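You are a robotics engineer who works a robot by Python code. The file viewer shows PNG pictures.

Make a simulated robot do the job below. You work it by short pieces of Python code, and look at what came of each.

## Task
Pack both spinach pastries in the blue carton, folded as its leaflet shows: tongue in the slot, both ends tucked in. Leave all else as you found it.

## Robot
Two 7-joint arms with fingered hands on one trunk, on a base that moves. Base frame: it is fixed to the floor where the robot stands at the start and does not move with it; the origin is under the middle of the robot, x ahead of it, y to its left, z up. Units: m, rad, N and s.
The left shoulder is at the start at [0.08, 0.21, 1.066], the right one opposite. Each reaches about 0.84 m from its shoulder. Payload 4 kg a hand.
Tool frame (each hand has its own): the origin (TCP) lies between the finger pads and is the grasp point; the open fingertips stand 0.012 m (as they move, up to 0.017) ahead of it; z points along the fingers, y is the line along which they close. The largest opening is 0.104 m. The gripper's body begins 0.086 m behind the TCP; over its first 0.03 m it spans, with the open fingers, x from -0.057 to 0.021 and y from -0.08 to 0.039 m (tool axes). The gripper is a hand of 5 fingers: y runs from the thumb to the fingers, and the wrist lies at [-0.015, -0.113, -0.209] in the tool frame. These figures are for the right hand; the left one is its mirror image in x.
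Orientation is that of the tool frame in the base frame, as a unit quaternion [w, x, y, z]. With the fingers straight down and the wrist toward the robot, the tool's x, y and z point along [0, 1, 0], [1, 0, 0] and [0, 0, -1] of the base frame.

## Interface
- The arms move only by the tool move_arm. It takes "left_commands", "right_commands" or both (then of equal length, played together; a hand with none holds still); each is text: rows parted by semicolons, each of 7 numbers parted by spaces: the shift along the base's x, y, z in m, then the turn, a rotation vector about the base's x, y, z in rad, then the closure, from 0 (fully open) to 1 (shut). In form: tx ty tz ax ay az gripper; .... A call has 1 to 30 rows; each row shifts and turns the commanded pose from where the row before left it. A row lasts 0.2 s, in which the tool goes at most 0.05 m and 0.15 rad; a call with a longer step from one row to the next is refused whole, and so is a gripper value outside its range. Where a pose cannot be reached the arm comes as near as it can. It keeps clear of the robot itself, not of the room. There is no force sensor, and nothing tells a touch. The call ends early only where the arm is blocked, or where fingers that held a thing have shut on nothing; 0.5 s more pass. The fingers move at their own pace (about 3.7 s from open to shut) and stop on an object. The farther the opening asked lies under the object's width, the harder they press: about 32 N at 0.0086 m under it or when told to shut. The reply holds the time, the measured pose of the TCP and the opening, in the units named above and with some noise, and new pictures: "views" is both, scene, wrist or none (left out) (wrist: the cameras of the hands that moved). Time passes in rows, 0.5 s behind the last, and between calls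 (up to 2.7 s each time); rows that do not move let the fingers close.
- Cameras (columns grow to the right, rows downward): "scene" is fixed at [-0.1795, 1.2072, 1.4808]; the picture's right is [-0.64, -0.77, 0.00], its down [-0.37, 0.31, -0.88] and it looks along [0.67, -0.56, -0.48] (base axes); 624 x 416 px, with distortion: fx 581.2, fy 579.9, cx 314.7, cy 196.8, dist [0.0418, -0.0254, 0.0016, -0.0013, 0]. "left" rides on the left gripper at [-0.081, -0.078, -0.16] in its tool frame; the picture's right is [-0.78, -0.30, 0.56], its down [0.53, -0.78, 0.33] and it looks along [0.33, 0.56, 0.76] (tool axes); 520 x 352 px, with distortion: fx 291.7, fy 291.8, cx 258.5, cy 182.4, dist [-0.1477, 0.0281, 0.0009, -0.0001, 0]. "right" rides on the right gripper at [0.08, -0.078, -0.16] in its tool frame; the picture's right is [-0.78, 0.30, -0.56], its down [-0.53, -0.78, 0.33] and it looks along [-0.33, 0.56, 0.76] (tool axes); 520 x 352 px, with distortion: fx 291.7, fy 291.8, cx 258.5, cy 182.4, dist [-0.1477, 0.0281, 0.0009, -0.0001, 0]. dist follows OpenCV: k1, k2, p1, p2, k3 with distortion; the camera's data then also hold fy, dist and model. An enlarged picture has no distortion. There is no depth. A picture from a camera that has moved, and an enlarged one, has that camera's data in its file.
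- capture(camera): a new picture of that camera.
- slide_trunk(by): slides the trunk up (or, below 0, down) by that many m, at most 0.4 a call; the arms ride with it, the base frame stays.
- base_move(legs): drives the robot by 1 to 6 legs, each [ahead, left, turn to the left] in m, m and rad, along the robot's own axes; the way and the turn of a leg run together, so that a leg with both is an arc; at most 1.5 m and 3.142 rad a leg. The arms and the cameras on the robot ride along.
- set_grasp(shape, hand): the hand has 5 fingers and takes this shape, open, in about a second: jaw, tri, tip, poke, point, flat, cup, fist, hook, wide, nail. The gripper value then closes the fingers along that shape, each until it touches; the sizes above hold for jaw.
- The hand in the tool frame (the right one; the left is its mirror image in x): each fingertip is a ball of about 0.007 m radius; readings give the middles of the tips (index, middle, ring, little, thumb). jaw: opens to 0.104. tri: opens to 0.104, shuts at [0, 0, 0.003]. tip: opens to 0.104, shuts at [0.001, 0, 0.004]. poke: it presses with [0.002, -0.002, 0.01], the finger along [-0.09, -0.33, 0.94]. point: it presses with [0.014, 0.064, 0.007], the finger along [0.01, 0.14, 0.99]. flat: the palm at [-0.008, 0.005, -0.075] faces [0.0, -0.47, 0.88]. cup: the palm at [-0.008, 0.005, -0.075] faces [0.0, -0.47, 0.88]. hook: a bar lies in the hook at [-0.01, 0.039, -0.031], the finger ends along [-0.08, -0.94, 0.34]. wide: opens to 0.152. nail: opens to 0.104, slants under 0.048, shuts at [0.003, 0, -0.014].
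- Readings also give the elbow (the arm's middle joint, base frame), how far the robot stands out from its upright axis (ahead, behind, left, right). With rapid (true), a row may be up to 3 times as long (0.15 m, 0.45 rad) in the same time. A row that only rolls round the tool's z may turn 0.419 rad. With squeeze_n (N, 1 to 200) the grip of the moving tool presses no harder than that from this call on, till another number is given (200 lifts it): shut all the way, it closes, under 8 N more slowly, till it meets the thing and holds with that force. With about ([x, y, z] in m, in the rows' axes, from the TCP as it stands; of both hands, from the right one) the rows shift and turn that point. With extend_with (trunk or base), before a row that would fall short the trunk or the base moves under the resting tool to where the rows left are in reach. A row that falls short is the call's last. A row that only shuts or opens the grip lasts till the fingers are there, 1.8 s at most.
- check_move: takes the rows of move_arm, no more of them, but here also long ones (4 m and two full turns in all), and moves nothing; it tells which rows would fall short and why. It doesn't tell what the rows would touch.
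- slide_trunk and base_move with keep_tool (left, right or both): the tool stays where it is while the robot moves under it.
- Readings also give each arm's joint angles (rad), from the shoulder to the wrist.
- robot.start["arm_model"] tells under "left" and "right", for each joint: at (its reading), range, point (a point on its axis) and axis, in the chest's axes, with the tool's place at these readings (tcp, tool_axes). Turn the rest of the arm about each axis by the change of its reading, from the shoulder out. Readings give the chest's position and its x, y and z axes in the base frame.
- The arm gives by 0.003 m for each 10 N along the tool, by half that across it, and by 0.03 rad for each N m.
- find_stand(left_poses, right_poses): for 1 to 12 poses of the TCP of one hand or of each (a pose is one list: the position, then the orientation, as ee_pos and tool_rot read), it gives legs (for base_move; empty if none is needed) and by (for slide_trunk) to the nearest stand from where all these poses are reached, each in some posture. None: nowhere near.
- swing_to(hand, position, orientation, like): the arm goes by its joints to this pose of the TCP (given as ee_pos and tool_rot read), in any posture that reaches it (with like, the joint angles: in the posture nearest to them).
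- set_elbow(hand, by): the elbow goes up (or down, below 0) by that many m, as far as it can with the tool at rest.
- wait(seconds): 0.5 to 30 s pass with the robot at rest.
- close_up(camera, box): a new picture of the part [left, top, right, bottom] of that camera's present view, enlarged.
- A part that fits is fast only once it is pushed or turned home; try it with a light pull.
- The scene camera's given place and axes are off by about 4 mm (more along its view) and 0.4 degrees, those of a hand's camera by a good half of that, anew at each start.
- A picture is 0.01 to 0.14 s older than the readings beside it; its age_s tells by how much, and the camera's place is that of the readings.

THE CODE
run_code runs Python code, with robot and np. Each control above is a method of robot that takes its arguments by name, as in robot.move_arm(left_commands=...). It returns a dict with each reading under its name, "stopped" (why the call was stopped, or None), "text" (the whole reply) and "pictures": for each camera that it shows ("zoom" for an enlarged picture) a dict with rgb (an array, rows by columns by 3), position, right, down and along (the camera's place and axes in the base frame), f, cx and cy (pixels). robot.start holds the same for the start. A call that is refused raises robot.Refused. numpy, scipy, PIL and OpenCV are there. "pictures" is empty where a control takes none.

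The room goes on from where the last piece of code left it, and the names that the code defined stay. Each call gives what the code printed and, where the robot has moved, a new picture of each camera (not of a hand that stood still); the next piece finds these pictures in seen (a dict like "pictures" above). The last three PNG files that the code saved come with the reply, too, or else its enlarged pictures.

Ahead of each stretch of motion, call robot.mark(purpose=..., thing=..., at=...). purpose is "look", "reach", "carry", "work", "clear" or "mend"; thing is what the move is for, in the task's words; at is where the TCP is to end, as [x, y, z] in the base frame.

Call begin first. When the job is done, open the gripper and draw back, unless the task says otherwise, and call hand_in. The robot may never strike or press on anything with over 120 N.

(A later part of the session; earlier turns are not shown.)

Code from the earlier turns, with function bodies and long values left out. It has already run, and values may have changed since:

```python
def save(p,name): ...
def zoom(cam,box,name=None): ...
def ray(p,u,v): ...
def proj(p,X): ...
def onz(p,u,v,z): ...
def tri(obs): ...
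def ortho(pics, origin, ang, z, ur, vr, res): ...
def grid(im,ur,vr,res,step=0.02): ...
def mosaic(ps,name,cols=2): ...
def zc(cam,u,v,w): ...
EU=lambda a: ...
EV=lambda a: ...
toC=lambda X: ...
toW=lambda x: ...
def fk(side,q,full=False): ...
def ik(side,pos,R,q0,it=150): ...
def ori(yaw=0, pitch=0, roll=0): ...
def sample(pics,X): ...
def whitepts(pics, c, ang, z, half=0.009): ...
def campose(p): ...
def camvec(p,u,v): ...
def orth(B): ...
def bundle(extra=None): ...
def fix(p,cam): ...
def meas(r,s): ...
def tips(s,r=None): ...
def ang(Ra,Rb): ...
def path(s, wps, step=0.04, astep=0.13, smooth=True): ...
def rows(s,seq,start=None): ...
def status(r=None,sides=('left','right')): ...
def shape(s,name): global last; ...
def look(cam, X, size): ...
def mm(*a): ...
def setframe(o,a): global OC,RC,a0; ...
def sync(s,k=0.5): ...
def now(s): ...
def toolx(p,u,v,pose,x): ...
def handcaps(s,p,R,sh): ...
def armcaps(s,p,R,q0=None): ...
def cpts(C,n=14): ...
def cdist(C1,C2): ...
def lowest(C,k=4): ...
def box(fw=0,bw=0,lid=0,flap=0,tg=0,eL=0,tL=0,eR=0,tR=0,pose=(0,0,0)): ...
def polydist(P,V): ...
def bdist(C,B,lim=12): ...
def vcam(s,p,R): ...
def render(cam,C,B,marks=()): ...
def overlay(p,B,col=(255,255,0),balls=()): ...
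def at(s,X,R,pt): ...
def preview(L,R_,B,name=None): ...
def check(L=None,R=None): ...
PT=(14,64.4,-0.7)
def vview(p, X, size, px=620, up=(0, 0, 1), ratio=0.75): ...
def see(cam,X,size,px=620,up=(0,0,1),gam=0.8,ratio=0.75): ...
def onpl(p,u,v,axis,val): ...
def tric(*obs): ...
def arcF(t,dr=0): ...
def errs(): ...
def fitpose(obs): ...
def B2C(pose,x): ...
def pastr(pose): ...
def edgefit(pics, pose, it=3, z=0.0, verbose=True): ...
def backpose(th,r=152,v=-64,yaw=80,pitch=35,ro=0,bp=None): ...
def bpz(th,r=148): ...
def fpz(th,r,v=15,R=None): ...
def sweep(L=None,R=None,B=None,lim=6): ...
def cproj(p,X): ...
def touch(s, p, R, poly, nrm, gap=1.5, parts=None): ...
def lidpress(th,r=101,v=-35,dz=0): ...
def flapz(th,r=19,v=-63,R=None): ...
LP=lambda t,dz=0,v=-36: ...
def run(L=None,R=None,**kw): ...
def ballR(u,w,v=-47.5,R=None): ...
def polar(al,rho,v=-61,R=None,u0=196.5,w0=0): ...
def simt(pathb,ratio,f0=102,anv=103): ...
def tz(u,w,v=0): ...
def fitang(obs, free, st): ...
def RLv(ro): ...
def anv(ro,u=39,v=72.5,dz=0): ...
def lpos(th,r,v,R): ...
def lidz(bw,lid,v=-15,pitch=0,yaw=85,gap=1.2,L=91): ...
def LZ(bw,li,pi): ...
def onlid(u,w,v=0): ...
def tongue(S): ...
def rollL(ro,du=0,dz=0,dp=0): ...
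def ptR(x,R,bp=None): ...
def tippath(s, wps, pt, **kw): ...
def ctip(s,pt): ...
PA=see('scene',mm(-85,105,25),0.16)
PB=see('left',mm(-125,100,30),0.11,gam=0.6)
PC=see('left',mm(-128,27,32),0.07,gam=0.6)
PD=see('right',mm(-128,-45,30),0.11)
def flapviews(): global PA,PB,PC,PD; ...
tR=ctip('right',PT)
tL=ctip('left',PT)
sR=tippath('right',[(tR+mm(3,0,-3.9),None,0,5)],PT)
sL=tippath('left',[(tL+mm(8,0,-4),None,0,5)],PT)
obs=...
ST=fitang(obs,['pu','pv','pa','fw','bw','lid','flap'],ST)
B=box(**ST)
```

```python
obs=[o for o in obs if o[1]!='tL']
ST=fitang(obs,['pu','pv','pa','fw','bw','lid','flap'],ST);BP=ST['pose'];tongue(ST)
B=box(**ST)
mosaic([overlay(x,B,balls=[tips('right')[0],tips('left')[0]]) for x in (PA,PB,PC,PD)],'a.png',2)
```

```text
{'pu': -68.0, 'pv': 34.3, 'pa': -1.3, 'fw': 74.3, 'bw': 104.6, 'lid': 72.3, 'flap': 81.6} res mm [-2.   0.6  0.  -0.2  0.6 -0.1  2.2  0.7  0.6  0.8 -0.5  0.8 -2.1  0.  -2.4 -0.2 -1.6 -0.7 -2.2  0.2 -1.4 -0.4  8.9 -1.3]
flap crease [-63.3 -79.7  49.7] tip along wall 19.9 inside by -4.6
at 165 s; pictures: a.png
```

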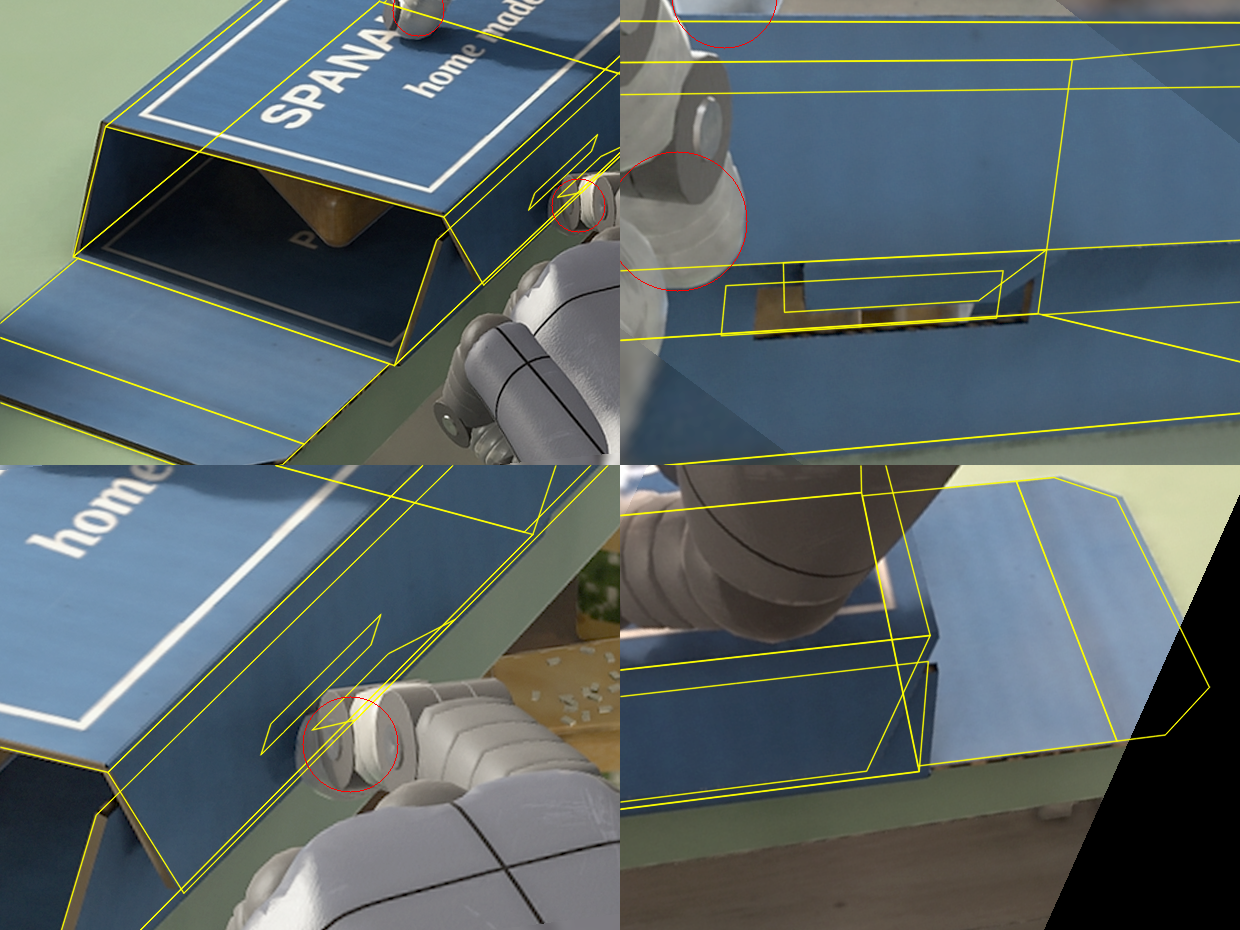

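```python
obs=[o for o in obs if o[1]!='tR']
ST=fitang(obs,['pu','pv','pa','fw','bw','lid','flap'],ST);BP=ST['pose'];tongue(ST)
tL=ctip('left',PT)
sL=tippath('left',[(tL+mm(-3,0,-4),None,0,1),(tL+mm(-2,0,-9.7),None,0,2),(tL+mm(5.5,0,-9.7),None,0,4)],PT)
run(sL,None);errs();flapviews()
```

```text
{'pu': -68.4, 'pv': 32.3, 'pa': -1.7, 'fw': 74.9, 'bw': 103.7, 'lid': 73.5, 'flap': 82.9} res mm [-0.9 -0.6  0.5 -1.7  0.5 -0.7  1.5  0.   0.7 -0.2  0.  -0.  -1.2  0.4 -1.6  0.2  0.  -0.6 -0.7  0.7  0.4  0. ]
flap crease [-62.6 -79.7  49.3] tip along wall 19.2 inside by -3.4
t 166.5 stopped None
left pos [-164.6  106.4  -23.2] err [-0.9 -1.2  1.3] rot [-0.002  0.001 -0.003] w 0.0 q [1.157, -0.618, -0.021, 1.662, 1.302, -1.688, -2.131]
  tool tips [[-14.0, 63.5, -0.2], [9.3, -7.1, -57.1], [24.8, -10.6, -62.7], [37.6, -9.3, -66.6], [-17.5, 31.1, -27.2]]
  tips [[-137.5, 67.3, 21.1], [-194.0, 141.4, 13.0], [-189.5, 157.6, 14.5], [-183.0, 168.8, 18.2], [-172.7, 90.6, 18.0]]
errL [-0.5987 -3.061   0.6089] errR [ 0.0795  1.0049 -1.1525]
at 167 s; pictures: scene, left, a.png
```

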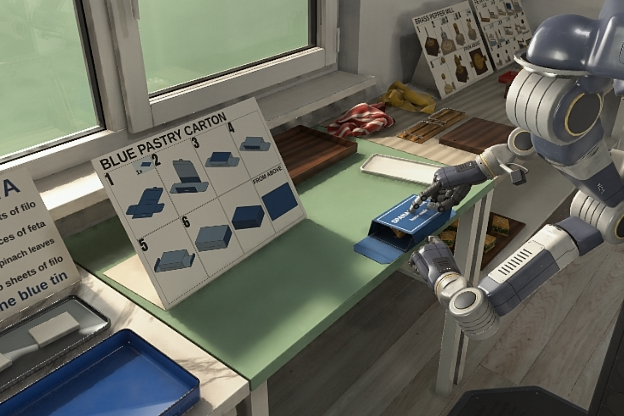

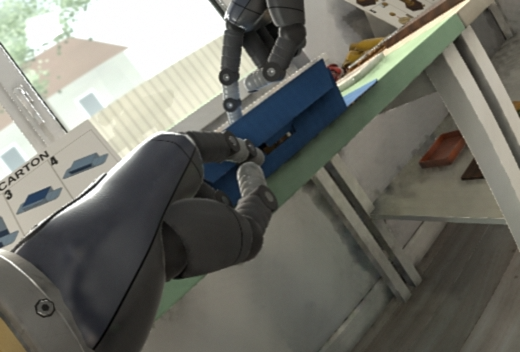

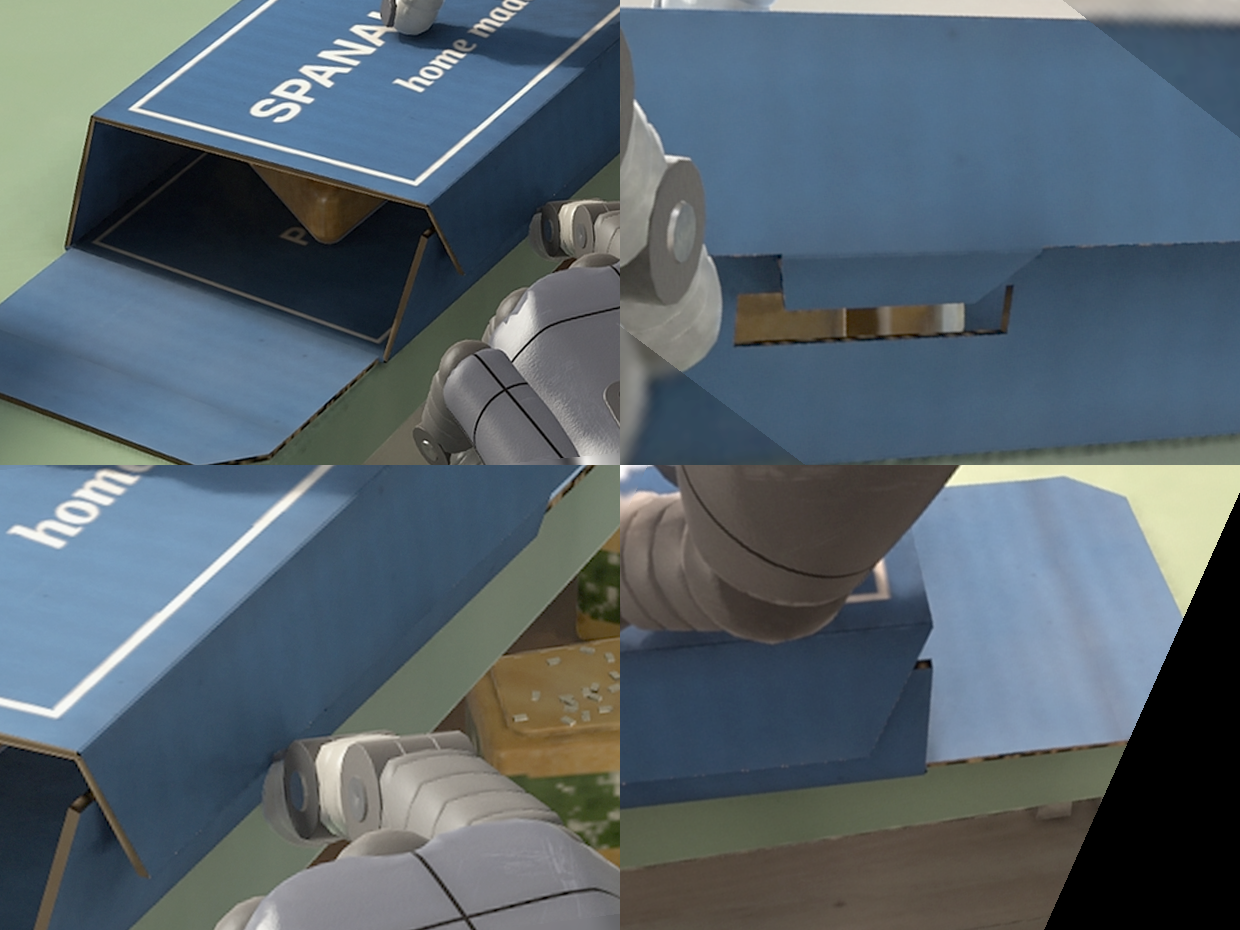

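```python
obs=[(PA,'bw',3,70,247),(PA,'bw',2,95,121),(PA,'lid',2,426,209),(PA,'flap',2,460,275),(PA,'fw',2,420,234),(PA,'fw',3,383,360),
(PB,'tg',3,779-620,255),(PB,'tg',0,1044-620,247),
(PD,'fw',1,931-620,660-465),(PD,'fw',0,926-620,768-465),(PD,'lid',1,931-620,626-465),(PD,'flap',1,871-620,756-465)]
ST=fitang(obs,['pu','pv','pa','fw','bw','lid','flap'],ST);BP=ST['pose'];tongue(ST)
B=box(**ST)
mosaic([overlay(x,B,balls=[tips('right')[0],tips('left')[0]]) for x in (PA,PB,PC,PD)],'a.png',2)
q=[see('left',B2C(BP,(-58,0,21)),0.045,gam=0.5),see('left',tips('right')[0],0.05,gam=0.7),see('right',tips('left')[0],0.05,gam=0.7),see('scene',tips('right')[0],0.06,gam=0.7)]
mosaic(q,'b.png',2)
```

```text
{'pu': -66.0, 'pv': 32.0, 'pa': -2.6, 'fw': 75.0, 'bw': 103.2, 'lid': 73.6, 'flap': 85.1} res mm [-0.6 -0.2  0.2 -1.7  0.5 -0.1  0.9  0.3  0.7 -0.2  0.  -0.4 -0.7 -0.2 -1.3 -0.2  0.1 -0.6 -0.4  0.3  0.4  0.3 -0.5  0.1]
flap crease [-62.2 -79.7  50. ] tip along wall 19.7 inside by -1.8
at 167 s; pictures: a.png, b.png
```

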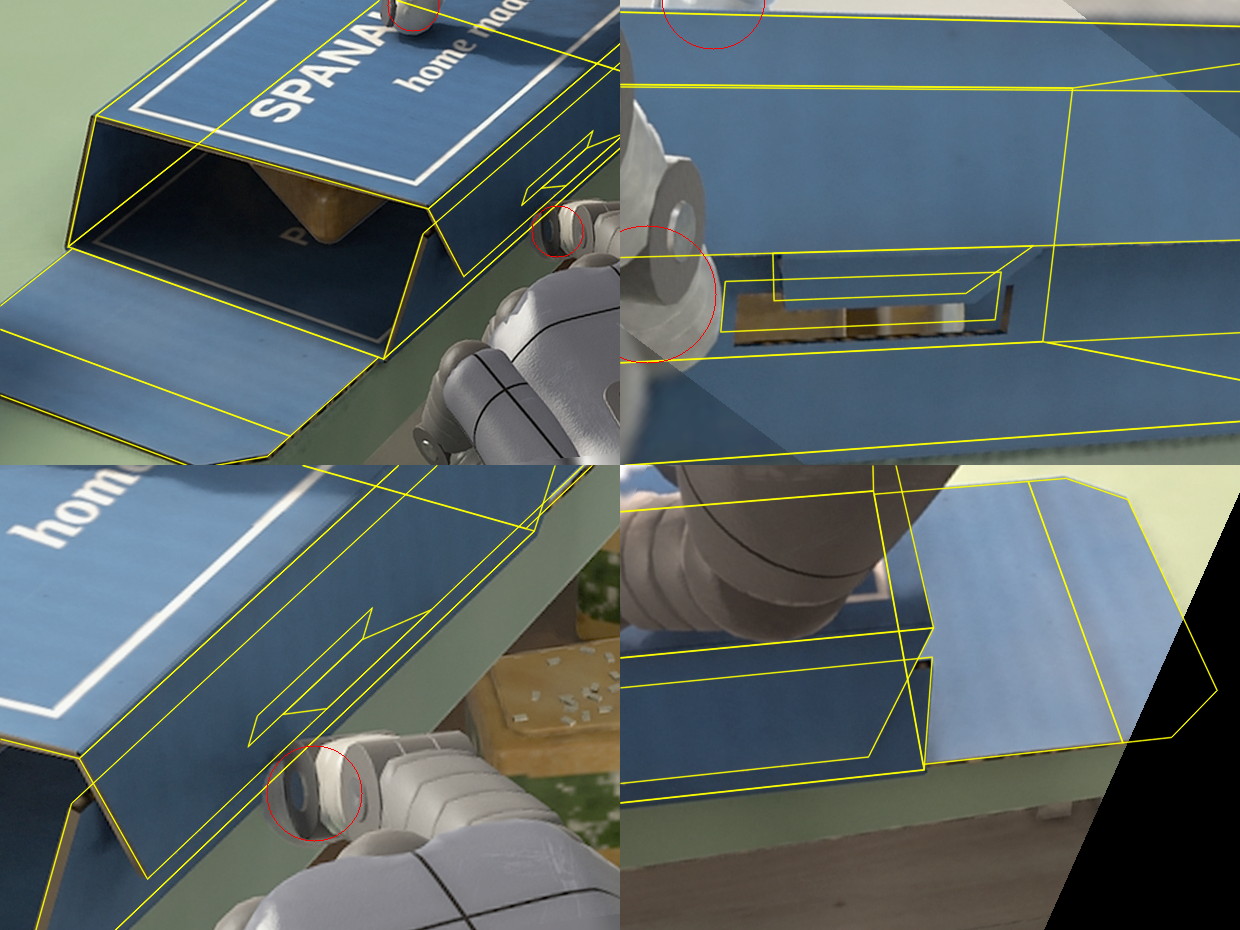

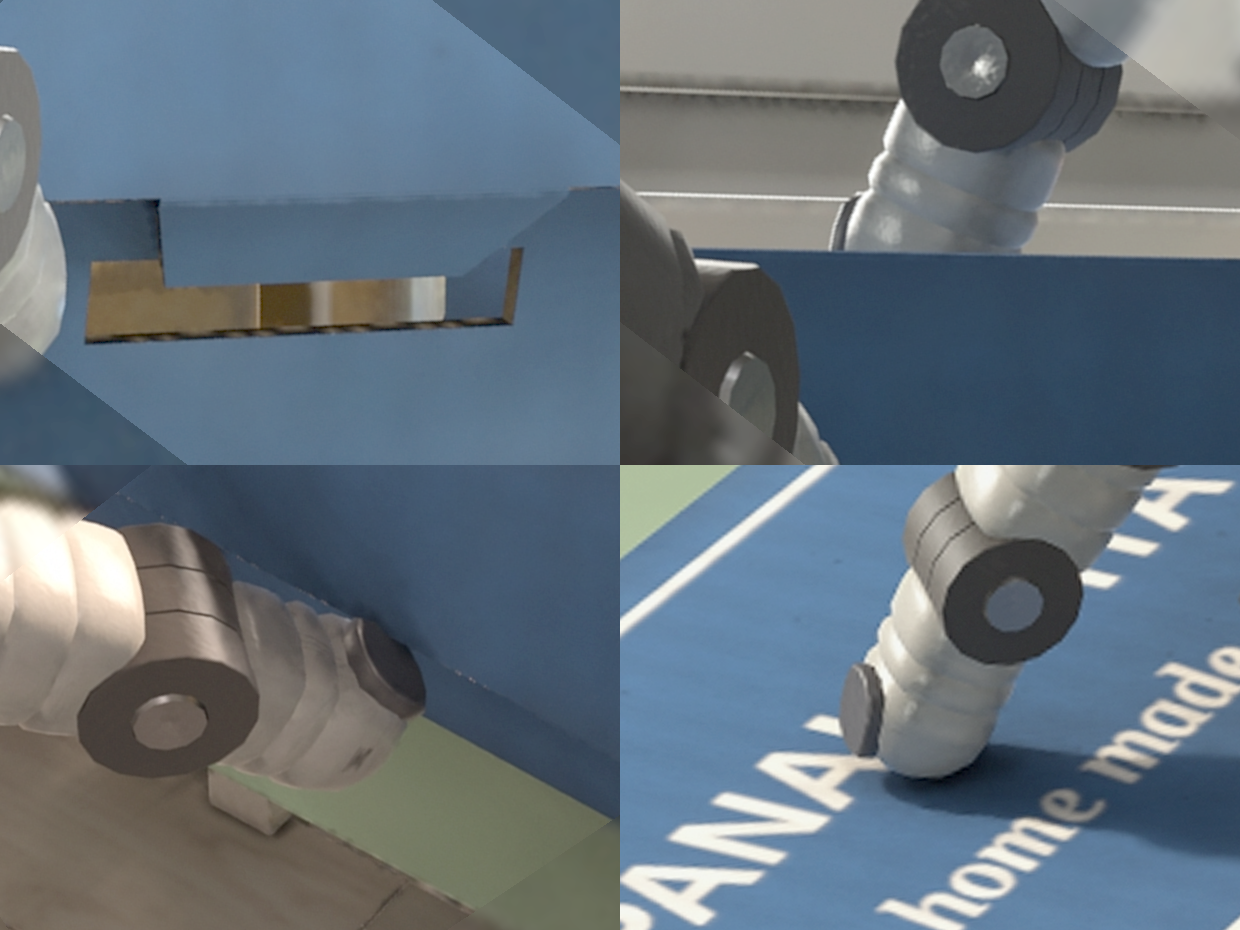

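```python
tL=ctip('left',PT);tR=ctip('right',PT)
sL=tippath('left',[(tL+mm(0.3,0,-4.5),None,0,2),(tL+mm(3.8,0,-5.3),None,0,2)],PT)
sR=tippath('right',[(tR,None,0,3),(tR+mm(0,0,-1.8),None,0,3)],PT)
run(sL,sR);errs();flapviews()
q=[see('left',B2C(BP,(-58,0,21)),0.045,gam=0.5),see('right',tips('left')[0],0.05,gam=0.7)]
mosaic(q,'b.png',2)
```

```text
t 168.0 stopped None
left pos [-160.3  104.9  -28.5] err [-0.4 -2.7  1.3] rot [-0.002  0.001 -0.003] w 0.096 q [1.157, -0.609, -0.031, 1.639, 1.302, -1.674, -2.14]
  tool tips [[-14.0, 63.5, -0.2], [9.3, -7.1, -57.1], [24.8, -10.6, -62.7], [37.6, -9.3, -66.6], [-17.5, 31.1, -27.2]]
  tips [[-133.2, 65.8, 15.8], [-189.7, 139.9, 7.7], [-185.2, 156.1, 9.2], [-178.7, 167.2, 12.9], [-168.4, 89.1, 12.7]]
right pos [-116.1  -12.9   35.8] err [-1.1  0.2  1. ] rot [ 0.001 -0.005 -0.001] w 0.0 q [0.424, -0.571, -0.698, 2.08, 0.182, -0.826, -0.691]
  tool tips [[14.1, 63.7, -0.6], [-10.2, -6.4, -57.7], [-25.3, -10.1, -62.8], [-36.5, -10.1, -67.6], [18.4, 30.9, -26.5]]
  tips [[-76.7, 35.8, 54.2], [-127.5, -34.6, 89.5], [-122.1, -49.5, 93.3], [-116.3, -59.2, 98.0], [-109.9, 15.4, 69.9]]
errL [-1.4519 -3.2171  1.7072] errR [ 0.4203  0.0461 -0.7026]
at 168 s; pictures: scene, left, a.png, b.png
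```

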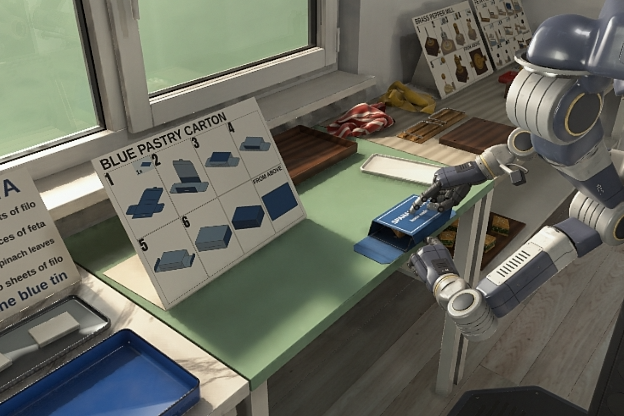

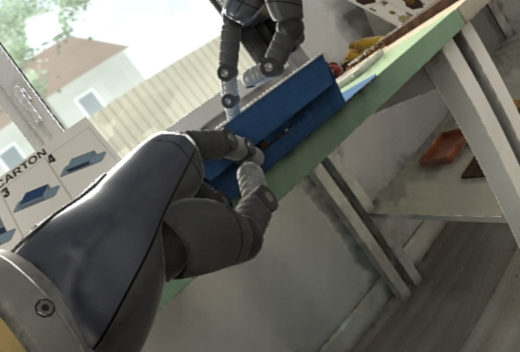

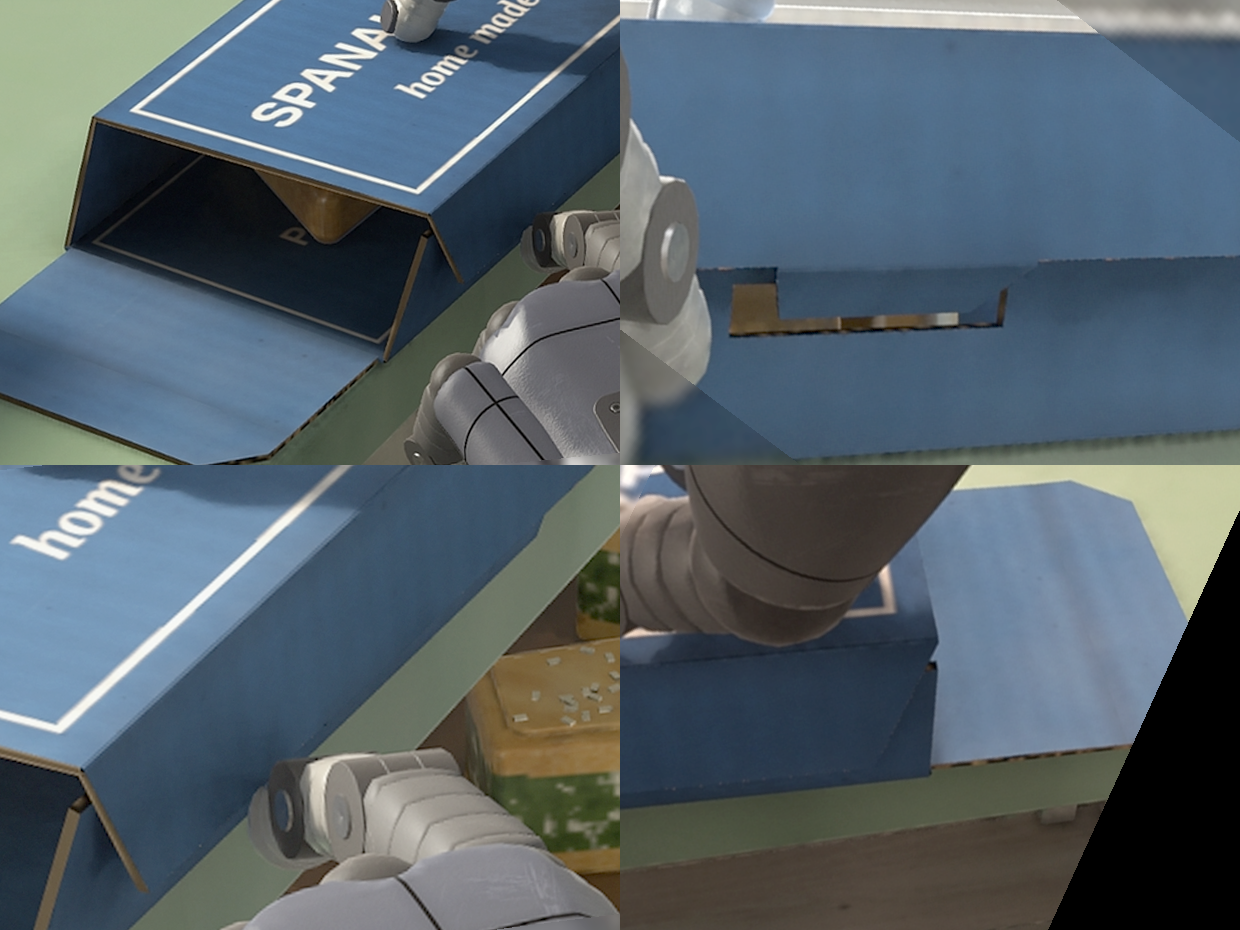

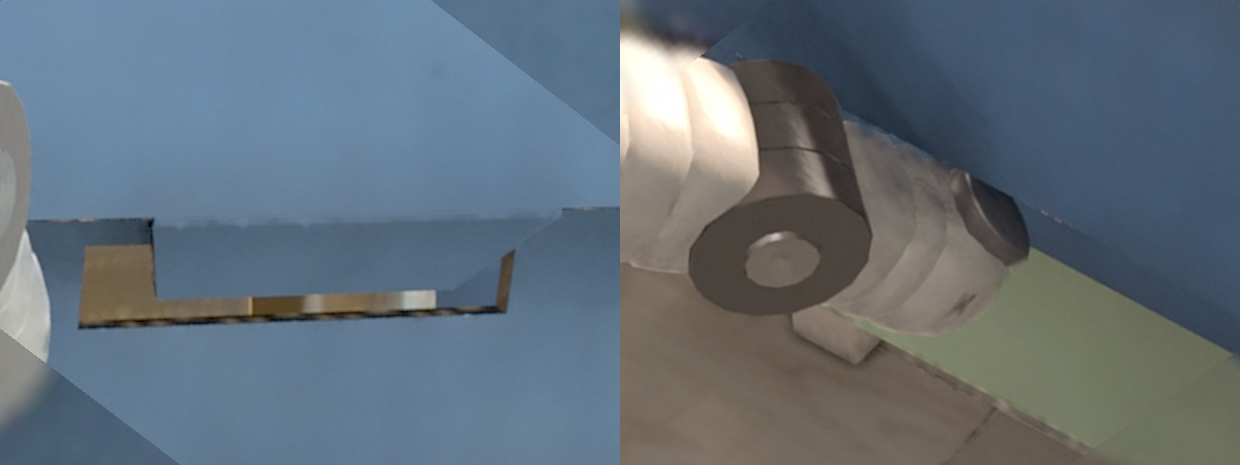

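```python
tL=ctip('left',PT)
sL=tippath('left',[(tL+mm(1.8,0,3.4),None,0,3)],PT)
run(sL,None);errs();flapviews()
q=[see('left',B2C(BP,(-58,0,21)),0.045,gam=0.5),see('right',tips('left')[0],0.05,gam=0.7)]
mosaic(q,'b.png',2)
```

```text
t 169.0 stopped None
left pos [-159.3  105.3  -26. ] err [-1.1 -2.3  0.4] rot [ 0.     0.001 -0.001] w 0.0 q [1.157, -0.611, -0.038, 1.653, 1.302, -1.669, -2.129]
  tool tips [[-14.2, 62.0, -0.3], [9.3, -7.1, -57.1], [24.8, -10.6, -62.7], [37.6, -9.3, -66.6], [-17.5, 31.1, -27.2]]
  tips [[-133.0, 66.7, 17.3], [-188.8, 140.2, 10.2], [-184.2, 156.3, 11.8], [-177.8, 167.5, 15.5], [-167.3, 89.4, 15.2]]
errL [-1.9137 -3.6225  1.1718] errR [ 0.5391  0.3395 -0.9388]
at 169 s; pictures: scene, right, left, a.png, b.png
```

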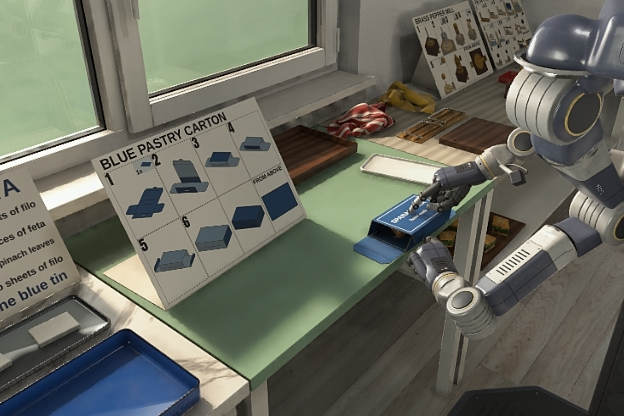

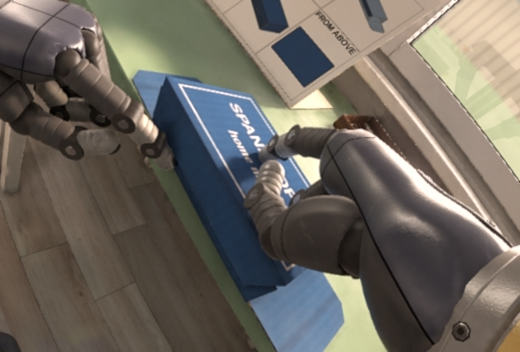

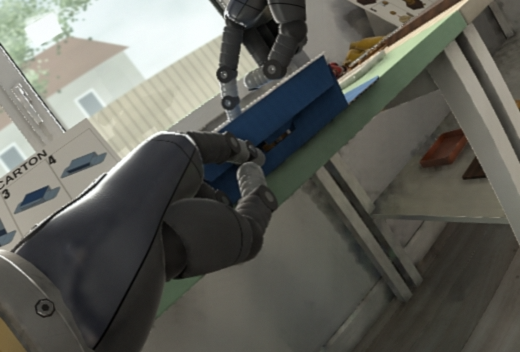

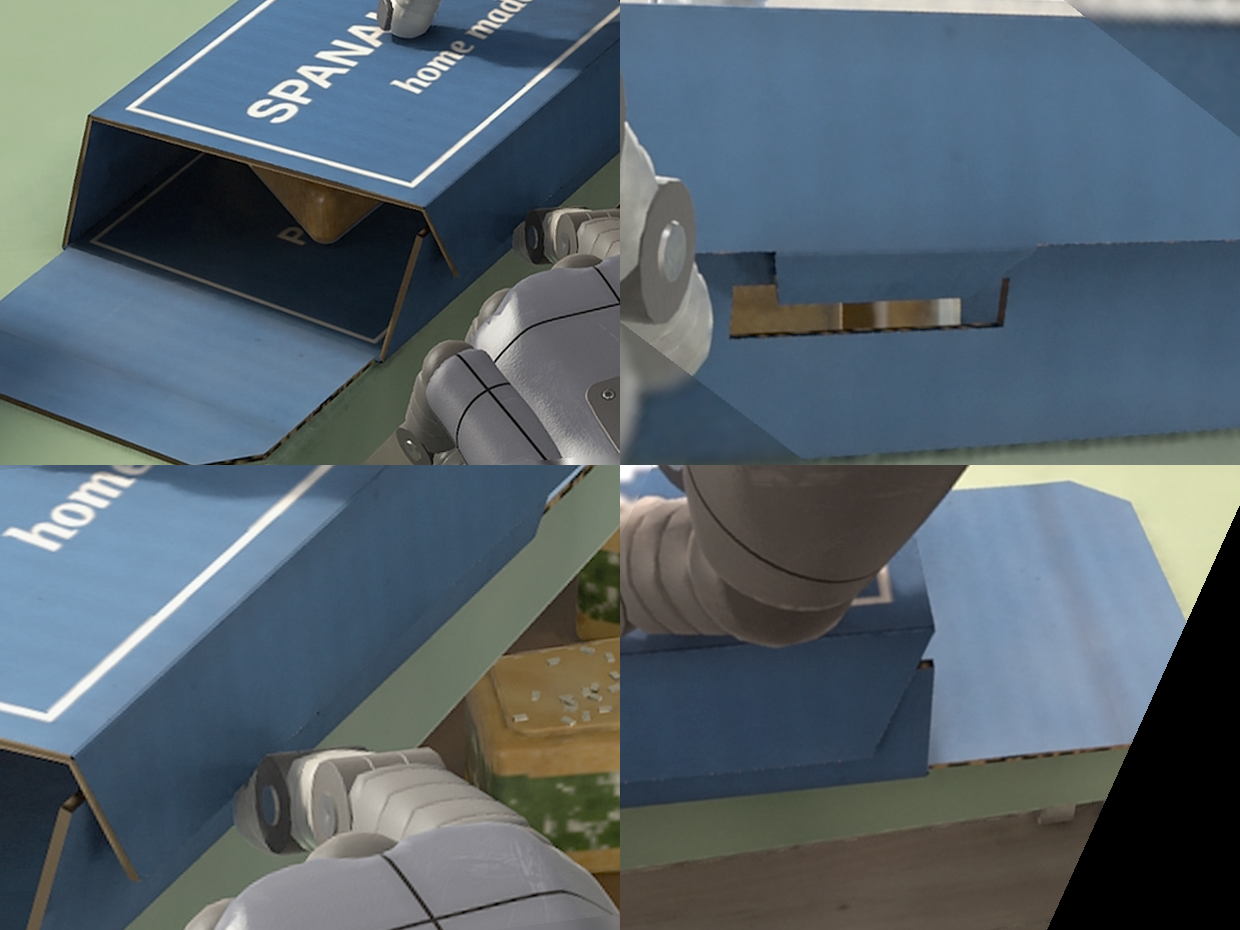

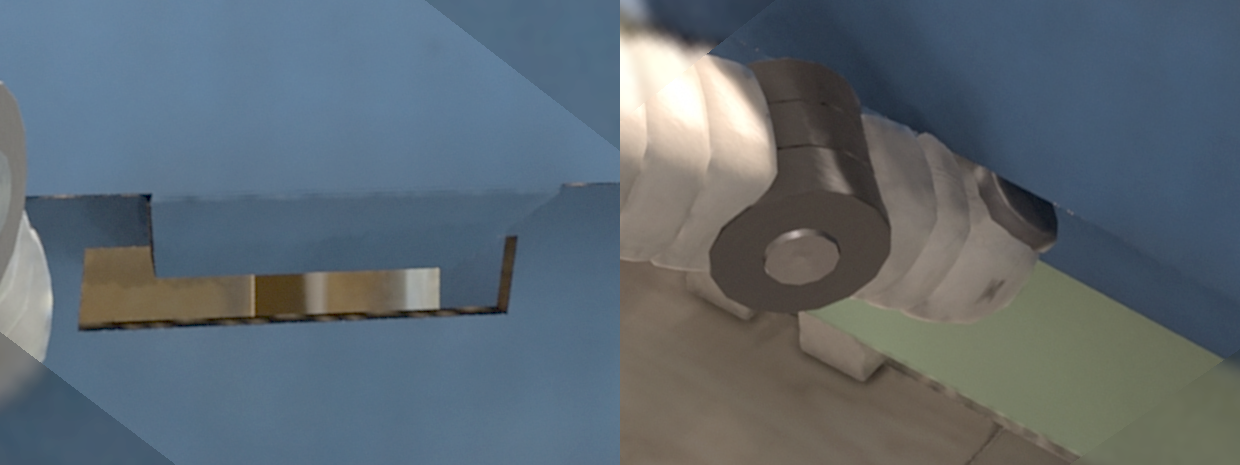

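```python
tL=ctip('left',PT);tR=ctip('right',PT)
sL=tippath('left',[(tL+mm(0.3,0,1.0),None,0,2),(tL+mm(3.5,0,1.2),None,0,3)],PT)
sR=tippath('right',[(tR+mm(-0.5,0,-2.2),None,0,2),(tR+mm(-0.5,0,-2.8),None,0,3)],PT)
run(sL,sR);errs();flapviews()
q=[see('left',B2C(BP,(-58,0,21)),0.045,gam=0.5),see('right',tips('left')[0],0.05,gam=0.7)]
mosaic(q,'b.png',2)
```

```text
t 170.5 stopped None
left pos [-154.9  105.7  -26.4] err [-0.2 -1.9 -1.2] rot [-0.     0.003 -0.001] w 0.0959 q [1.159, -0.606, -0.052, 1.653, 1.3, -1.658, -2.121]
  tool tips [[-12.9, 61.1, 0.3], [9.3, -7.1, -57.1], [24.8, -10.6, -62.7], [37.6, -9.3, -66.6], [-17.5, 31.1, -27.2]]
  tips [[-128.0, 68.3, 15.8], [-184.3, 140.6, 9.8], [-179.8, 156.8, 11.4], [-173.3, 168.0, 15.1], [-162.9, 89.8, 14.8]]
right pos [-115.7  -12.8   34.1] err [-0.2  0.2  2.1] rot [ 0.005 -0.011 -0.004] w 0.0001 q [0.417, -0.576, -0.688, 2.075, 0.19, -0.808, -0.7]
  tool tips [[12.6, 64.4, 0.0], [-10.2, -6.4, -57.7], [-25.3, -10.1, -62.8], [-36.5, -10.1, -67.6], [18.4, 30.9, -26.5]]
  tips [[-74.7, 35.0, 52.6], [-127.5, -34.7, 87.6], [-122.2, -49.7, 91.5], [-116.4, -59.4, 96.1], [-109.6, 15.3, 68.3]]
errL [-0.4436 -2.3461  0.2288] errR [0.9101 0.1863 1.7151]
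at 171 s; pictures: scene, right, left, a.png, b.png
```

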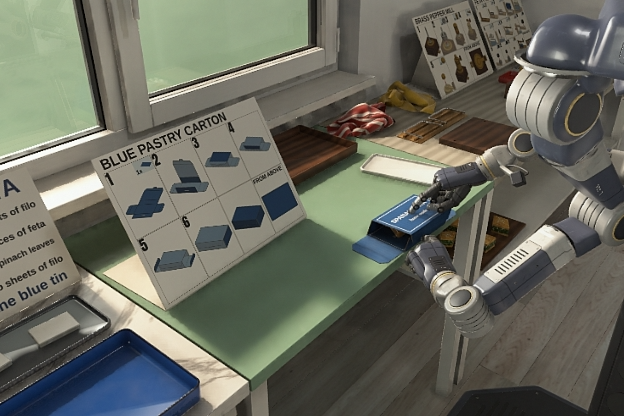

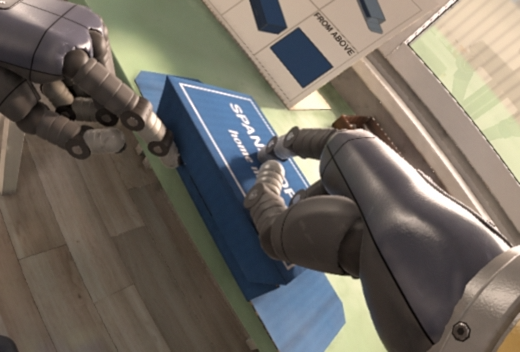

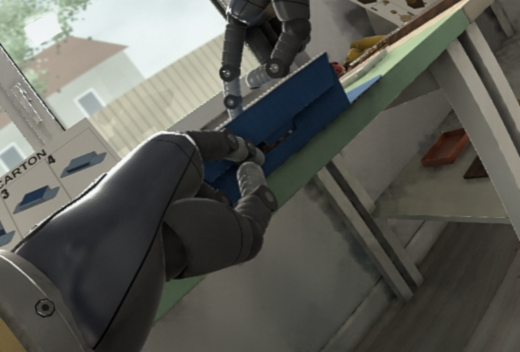

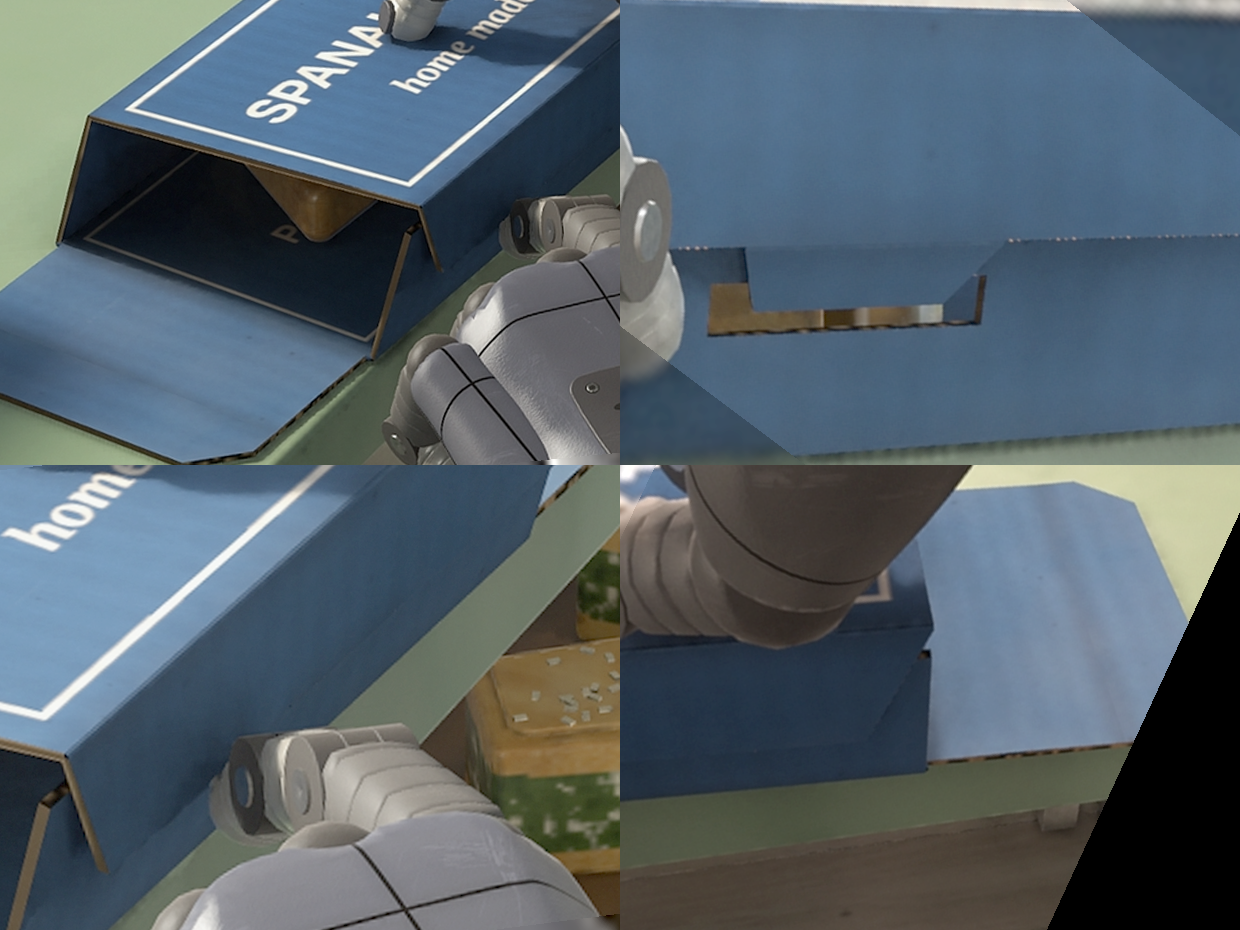

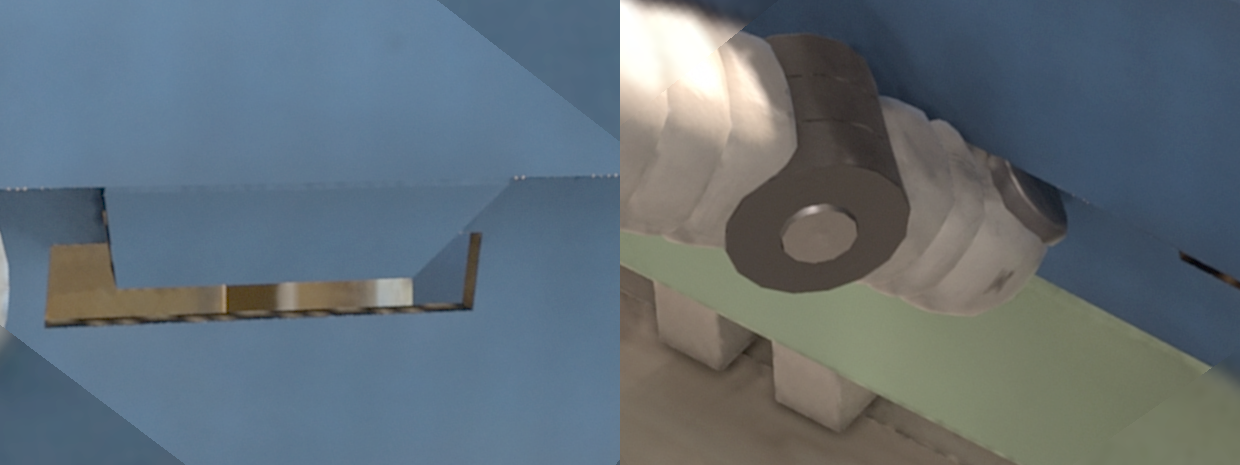

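```python
tL=ctip('left',PT);tR=ctip('right',PT)
sL=tippath('left',[(tL+mm(1.6,0,-6),None,0,3),(tL+mm(1.6,0,-11),None,0,2)],PT)
sR=tippath('right',[(tR+mm(0,0,-3.0),None,0,3),(tR+mm(0,0,-5.2),None,0,2)],PT)
run(sL,sR);errs();flapviews()
q=[see('left',B2C(BP,(-58,0,21)),0.045,gam=0.5),see('right',tips('left')[0],0.05,gam=0.7)]
mosaic(q,'b.png',2)
```

```text
t 172.8 stopped None
left pos [-152.8  104.1  -34.5] err [ 0.3 -3.5  1.7] rot [ 0.002  0.003 -0.002] w 0.0 q [1.157, -0.593, -0.058, 1.613, 1.299, -1.642, -2.143]
  tool tips [[-14.7, 64.1, -1.2], [9.3, -7.1, -57.1], [24.8, -10.6, -62.7], [37.6, -9.3, -66.6], [-17.5, 31.1, -27.2]]
  tips [[-126.1, 64.5, 10.7], [-182.1, 139.0, 1.9], [-177.6, 155.1, 3.5], [-171.1, 166.3, 7.2], [-160.7, 88.1, 6.7]]
right pos [-115.9  -12.3   31. ] err [-0.4  0.7  4.2] rot [ 0.011 -0.013 -0.001] w 0.096 q [0.407, -0.576, -0.675, 2.065, 0.208, -0.796, -0.71]
  tool tips [[13.8, 60.5, 0.5], [-10.2, -6.4, -57.7], [-25.3, -10.1, -62.8], [-36.5, -10.1, -67.6], [18.4, 30.9, -26.5]]
  tips [[-78.6, 34.2, 48.2], [-127.7, -34.5, 84.4], [-122.4, -49.5, 88.1], [-116.6, -59.2, 92.7], [-110.0, 15.6, 65.4]]
errL [-2.0208 -4.1713  1.5634] errR [-0.6261  1.9691  3.2263]
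at 173 s; pictures: scene, right, left, a.png, b.png
```

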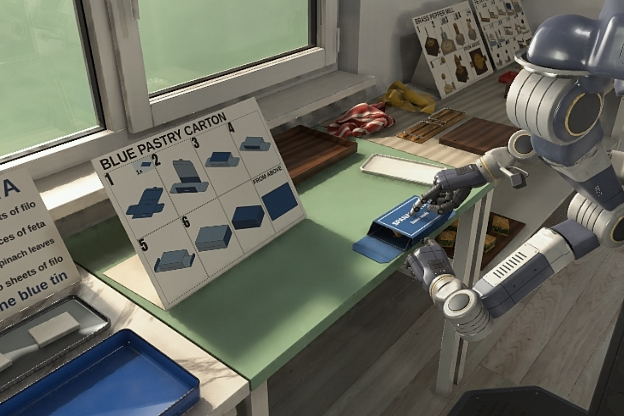

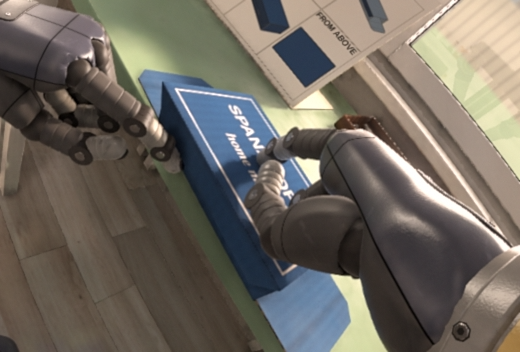

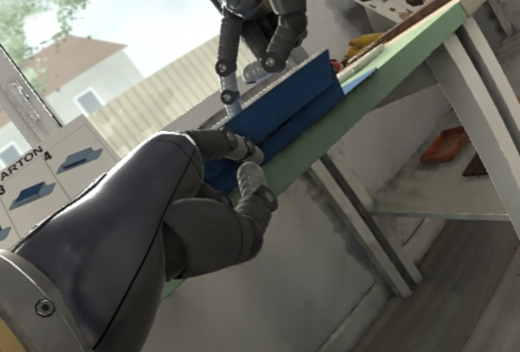

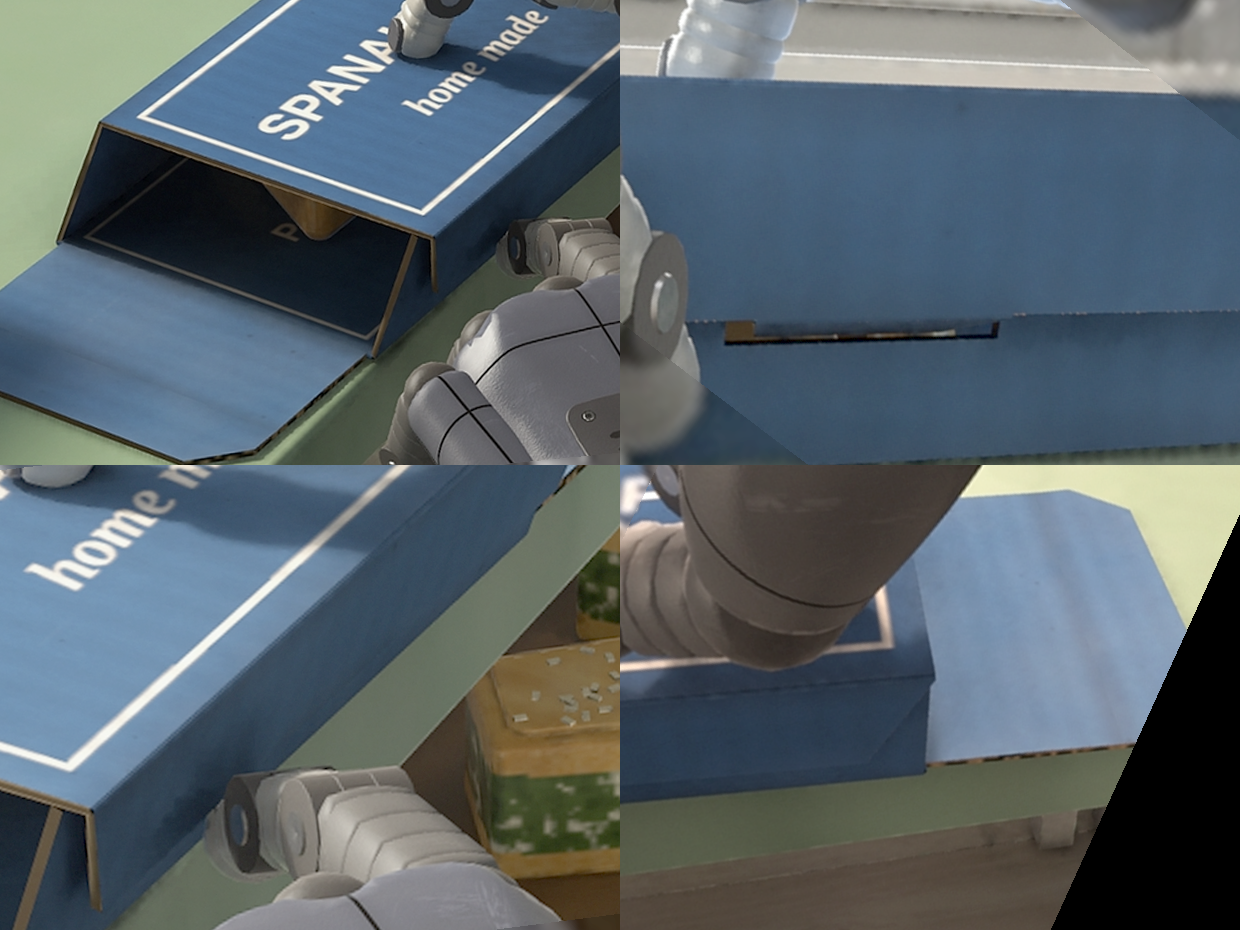

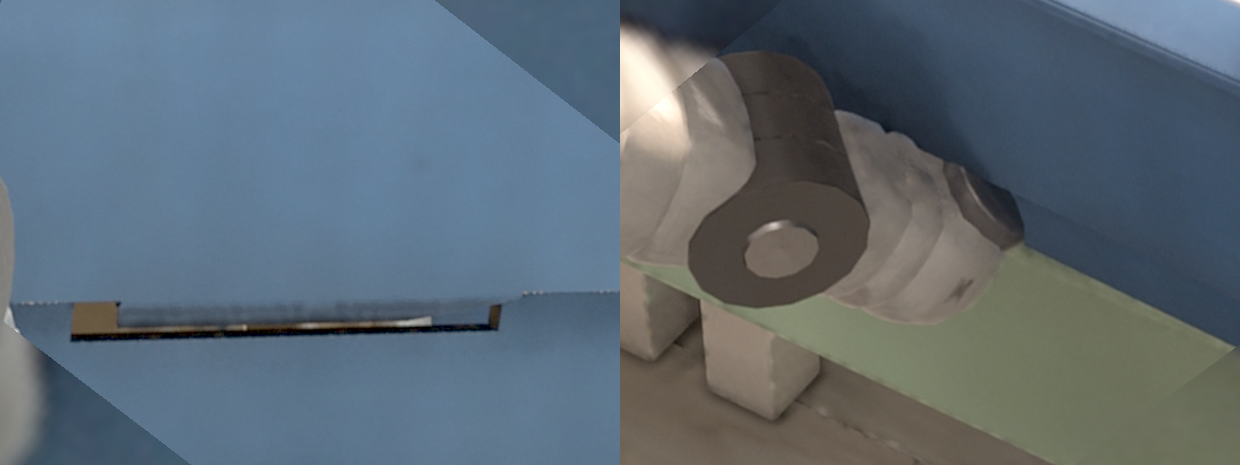

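```python
obs=[(PA,'bw',3,62,241),(PA,'bw',2,103,126),(PA,'lid',2,430,238),(PA,'flap',2,433,293),(PA,'fw',2,412,235),(PA,'fw',3,371,355),(PA,'tL',4+1,258,447),
(PB,'tg',3,755-620,321),(PB,'tg',0,1013-620,314),
(PD,'fw',0,926-620,766-465),(PD,'lid',1,933-620,678-465),(PD,'flap',1,858-620,760-465)]
print(box()['tL']*1000)
obs[6]=(PA,'tL',1,258,447)
ST=fitang(obs,['pu','pv','pa','fw','bw','lid','flap'],dict(ST,tg=90));BP=ST['pose'];tongue(ST)
B=box(**ST)
mosaic([overlay(x,B,balls=[tips('right')[0],tips('left')[0]]) for x in (PA,PB,PC,PD)],'a.png',2)
```

```text
[[-48.  121.7   0. ]
 [-48.  132.2   0. ]
 [-36.  146.2   0. ]
 [ 36.  146.2   0. ]
 [ 48.  132.2   0. ]
 [ 48.  121.7   0. ]]
{'pu': -63.5, 'pv': 31.4, 'pa': -3.2, 'fw': 73.7, 'bw': 109.9, 'lid': 70.8, 'flap': 103.2} res mm [-0.7 -0.   0.1 -1.6  0.9  0.4  0.9  0.1  0.6 -0.9  0.3 -0.1 -1.1  1.1 -0.9 -0.2 -1.2 -0.1 -0.6  0.3  0.3 -0.1  1.2  0. ]
flap crease [-67.5 -79.7  41.6] tip along wall 18.7 inside by 4.5
at 173 s; pictures: a.png
```

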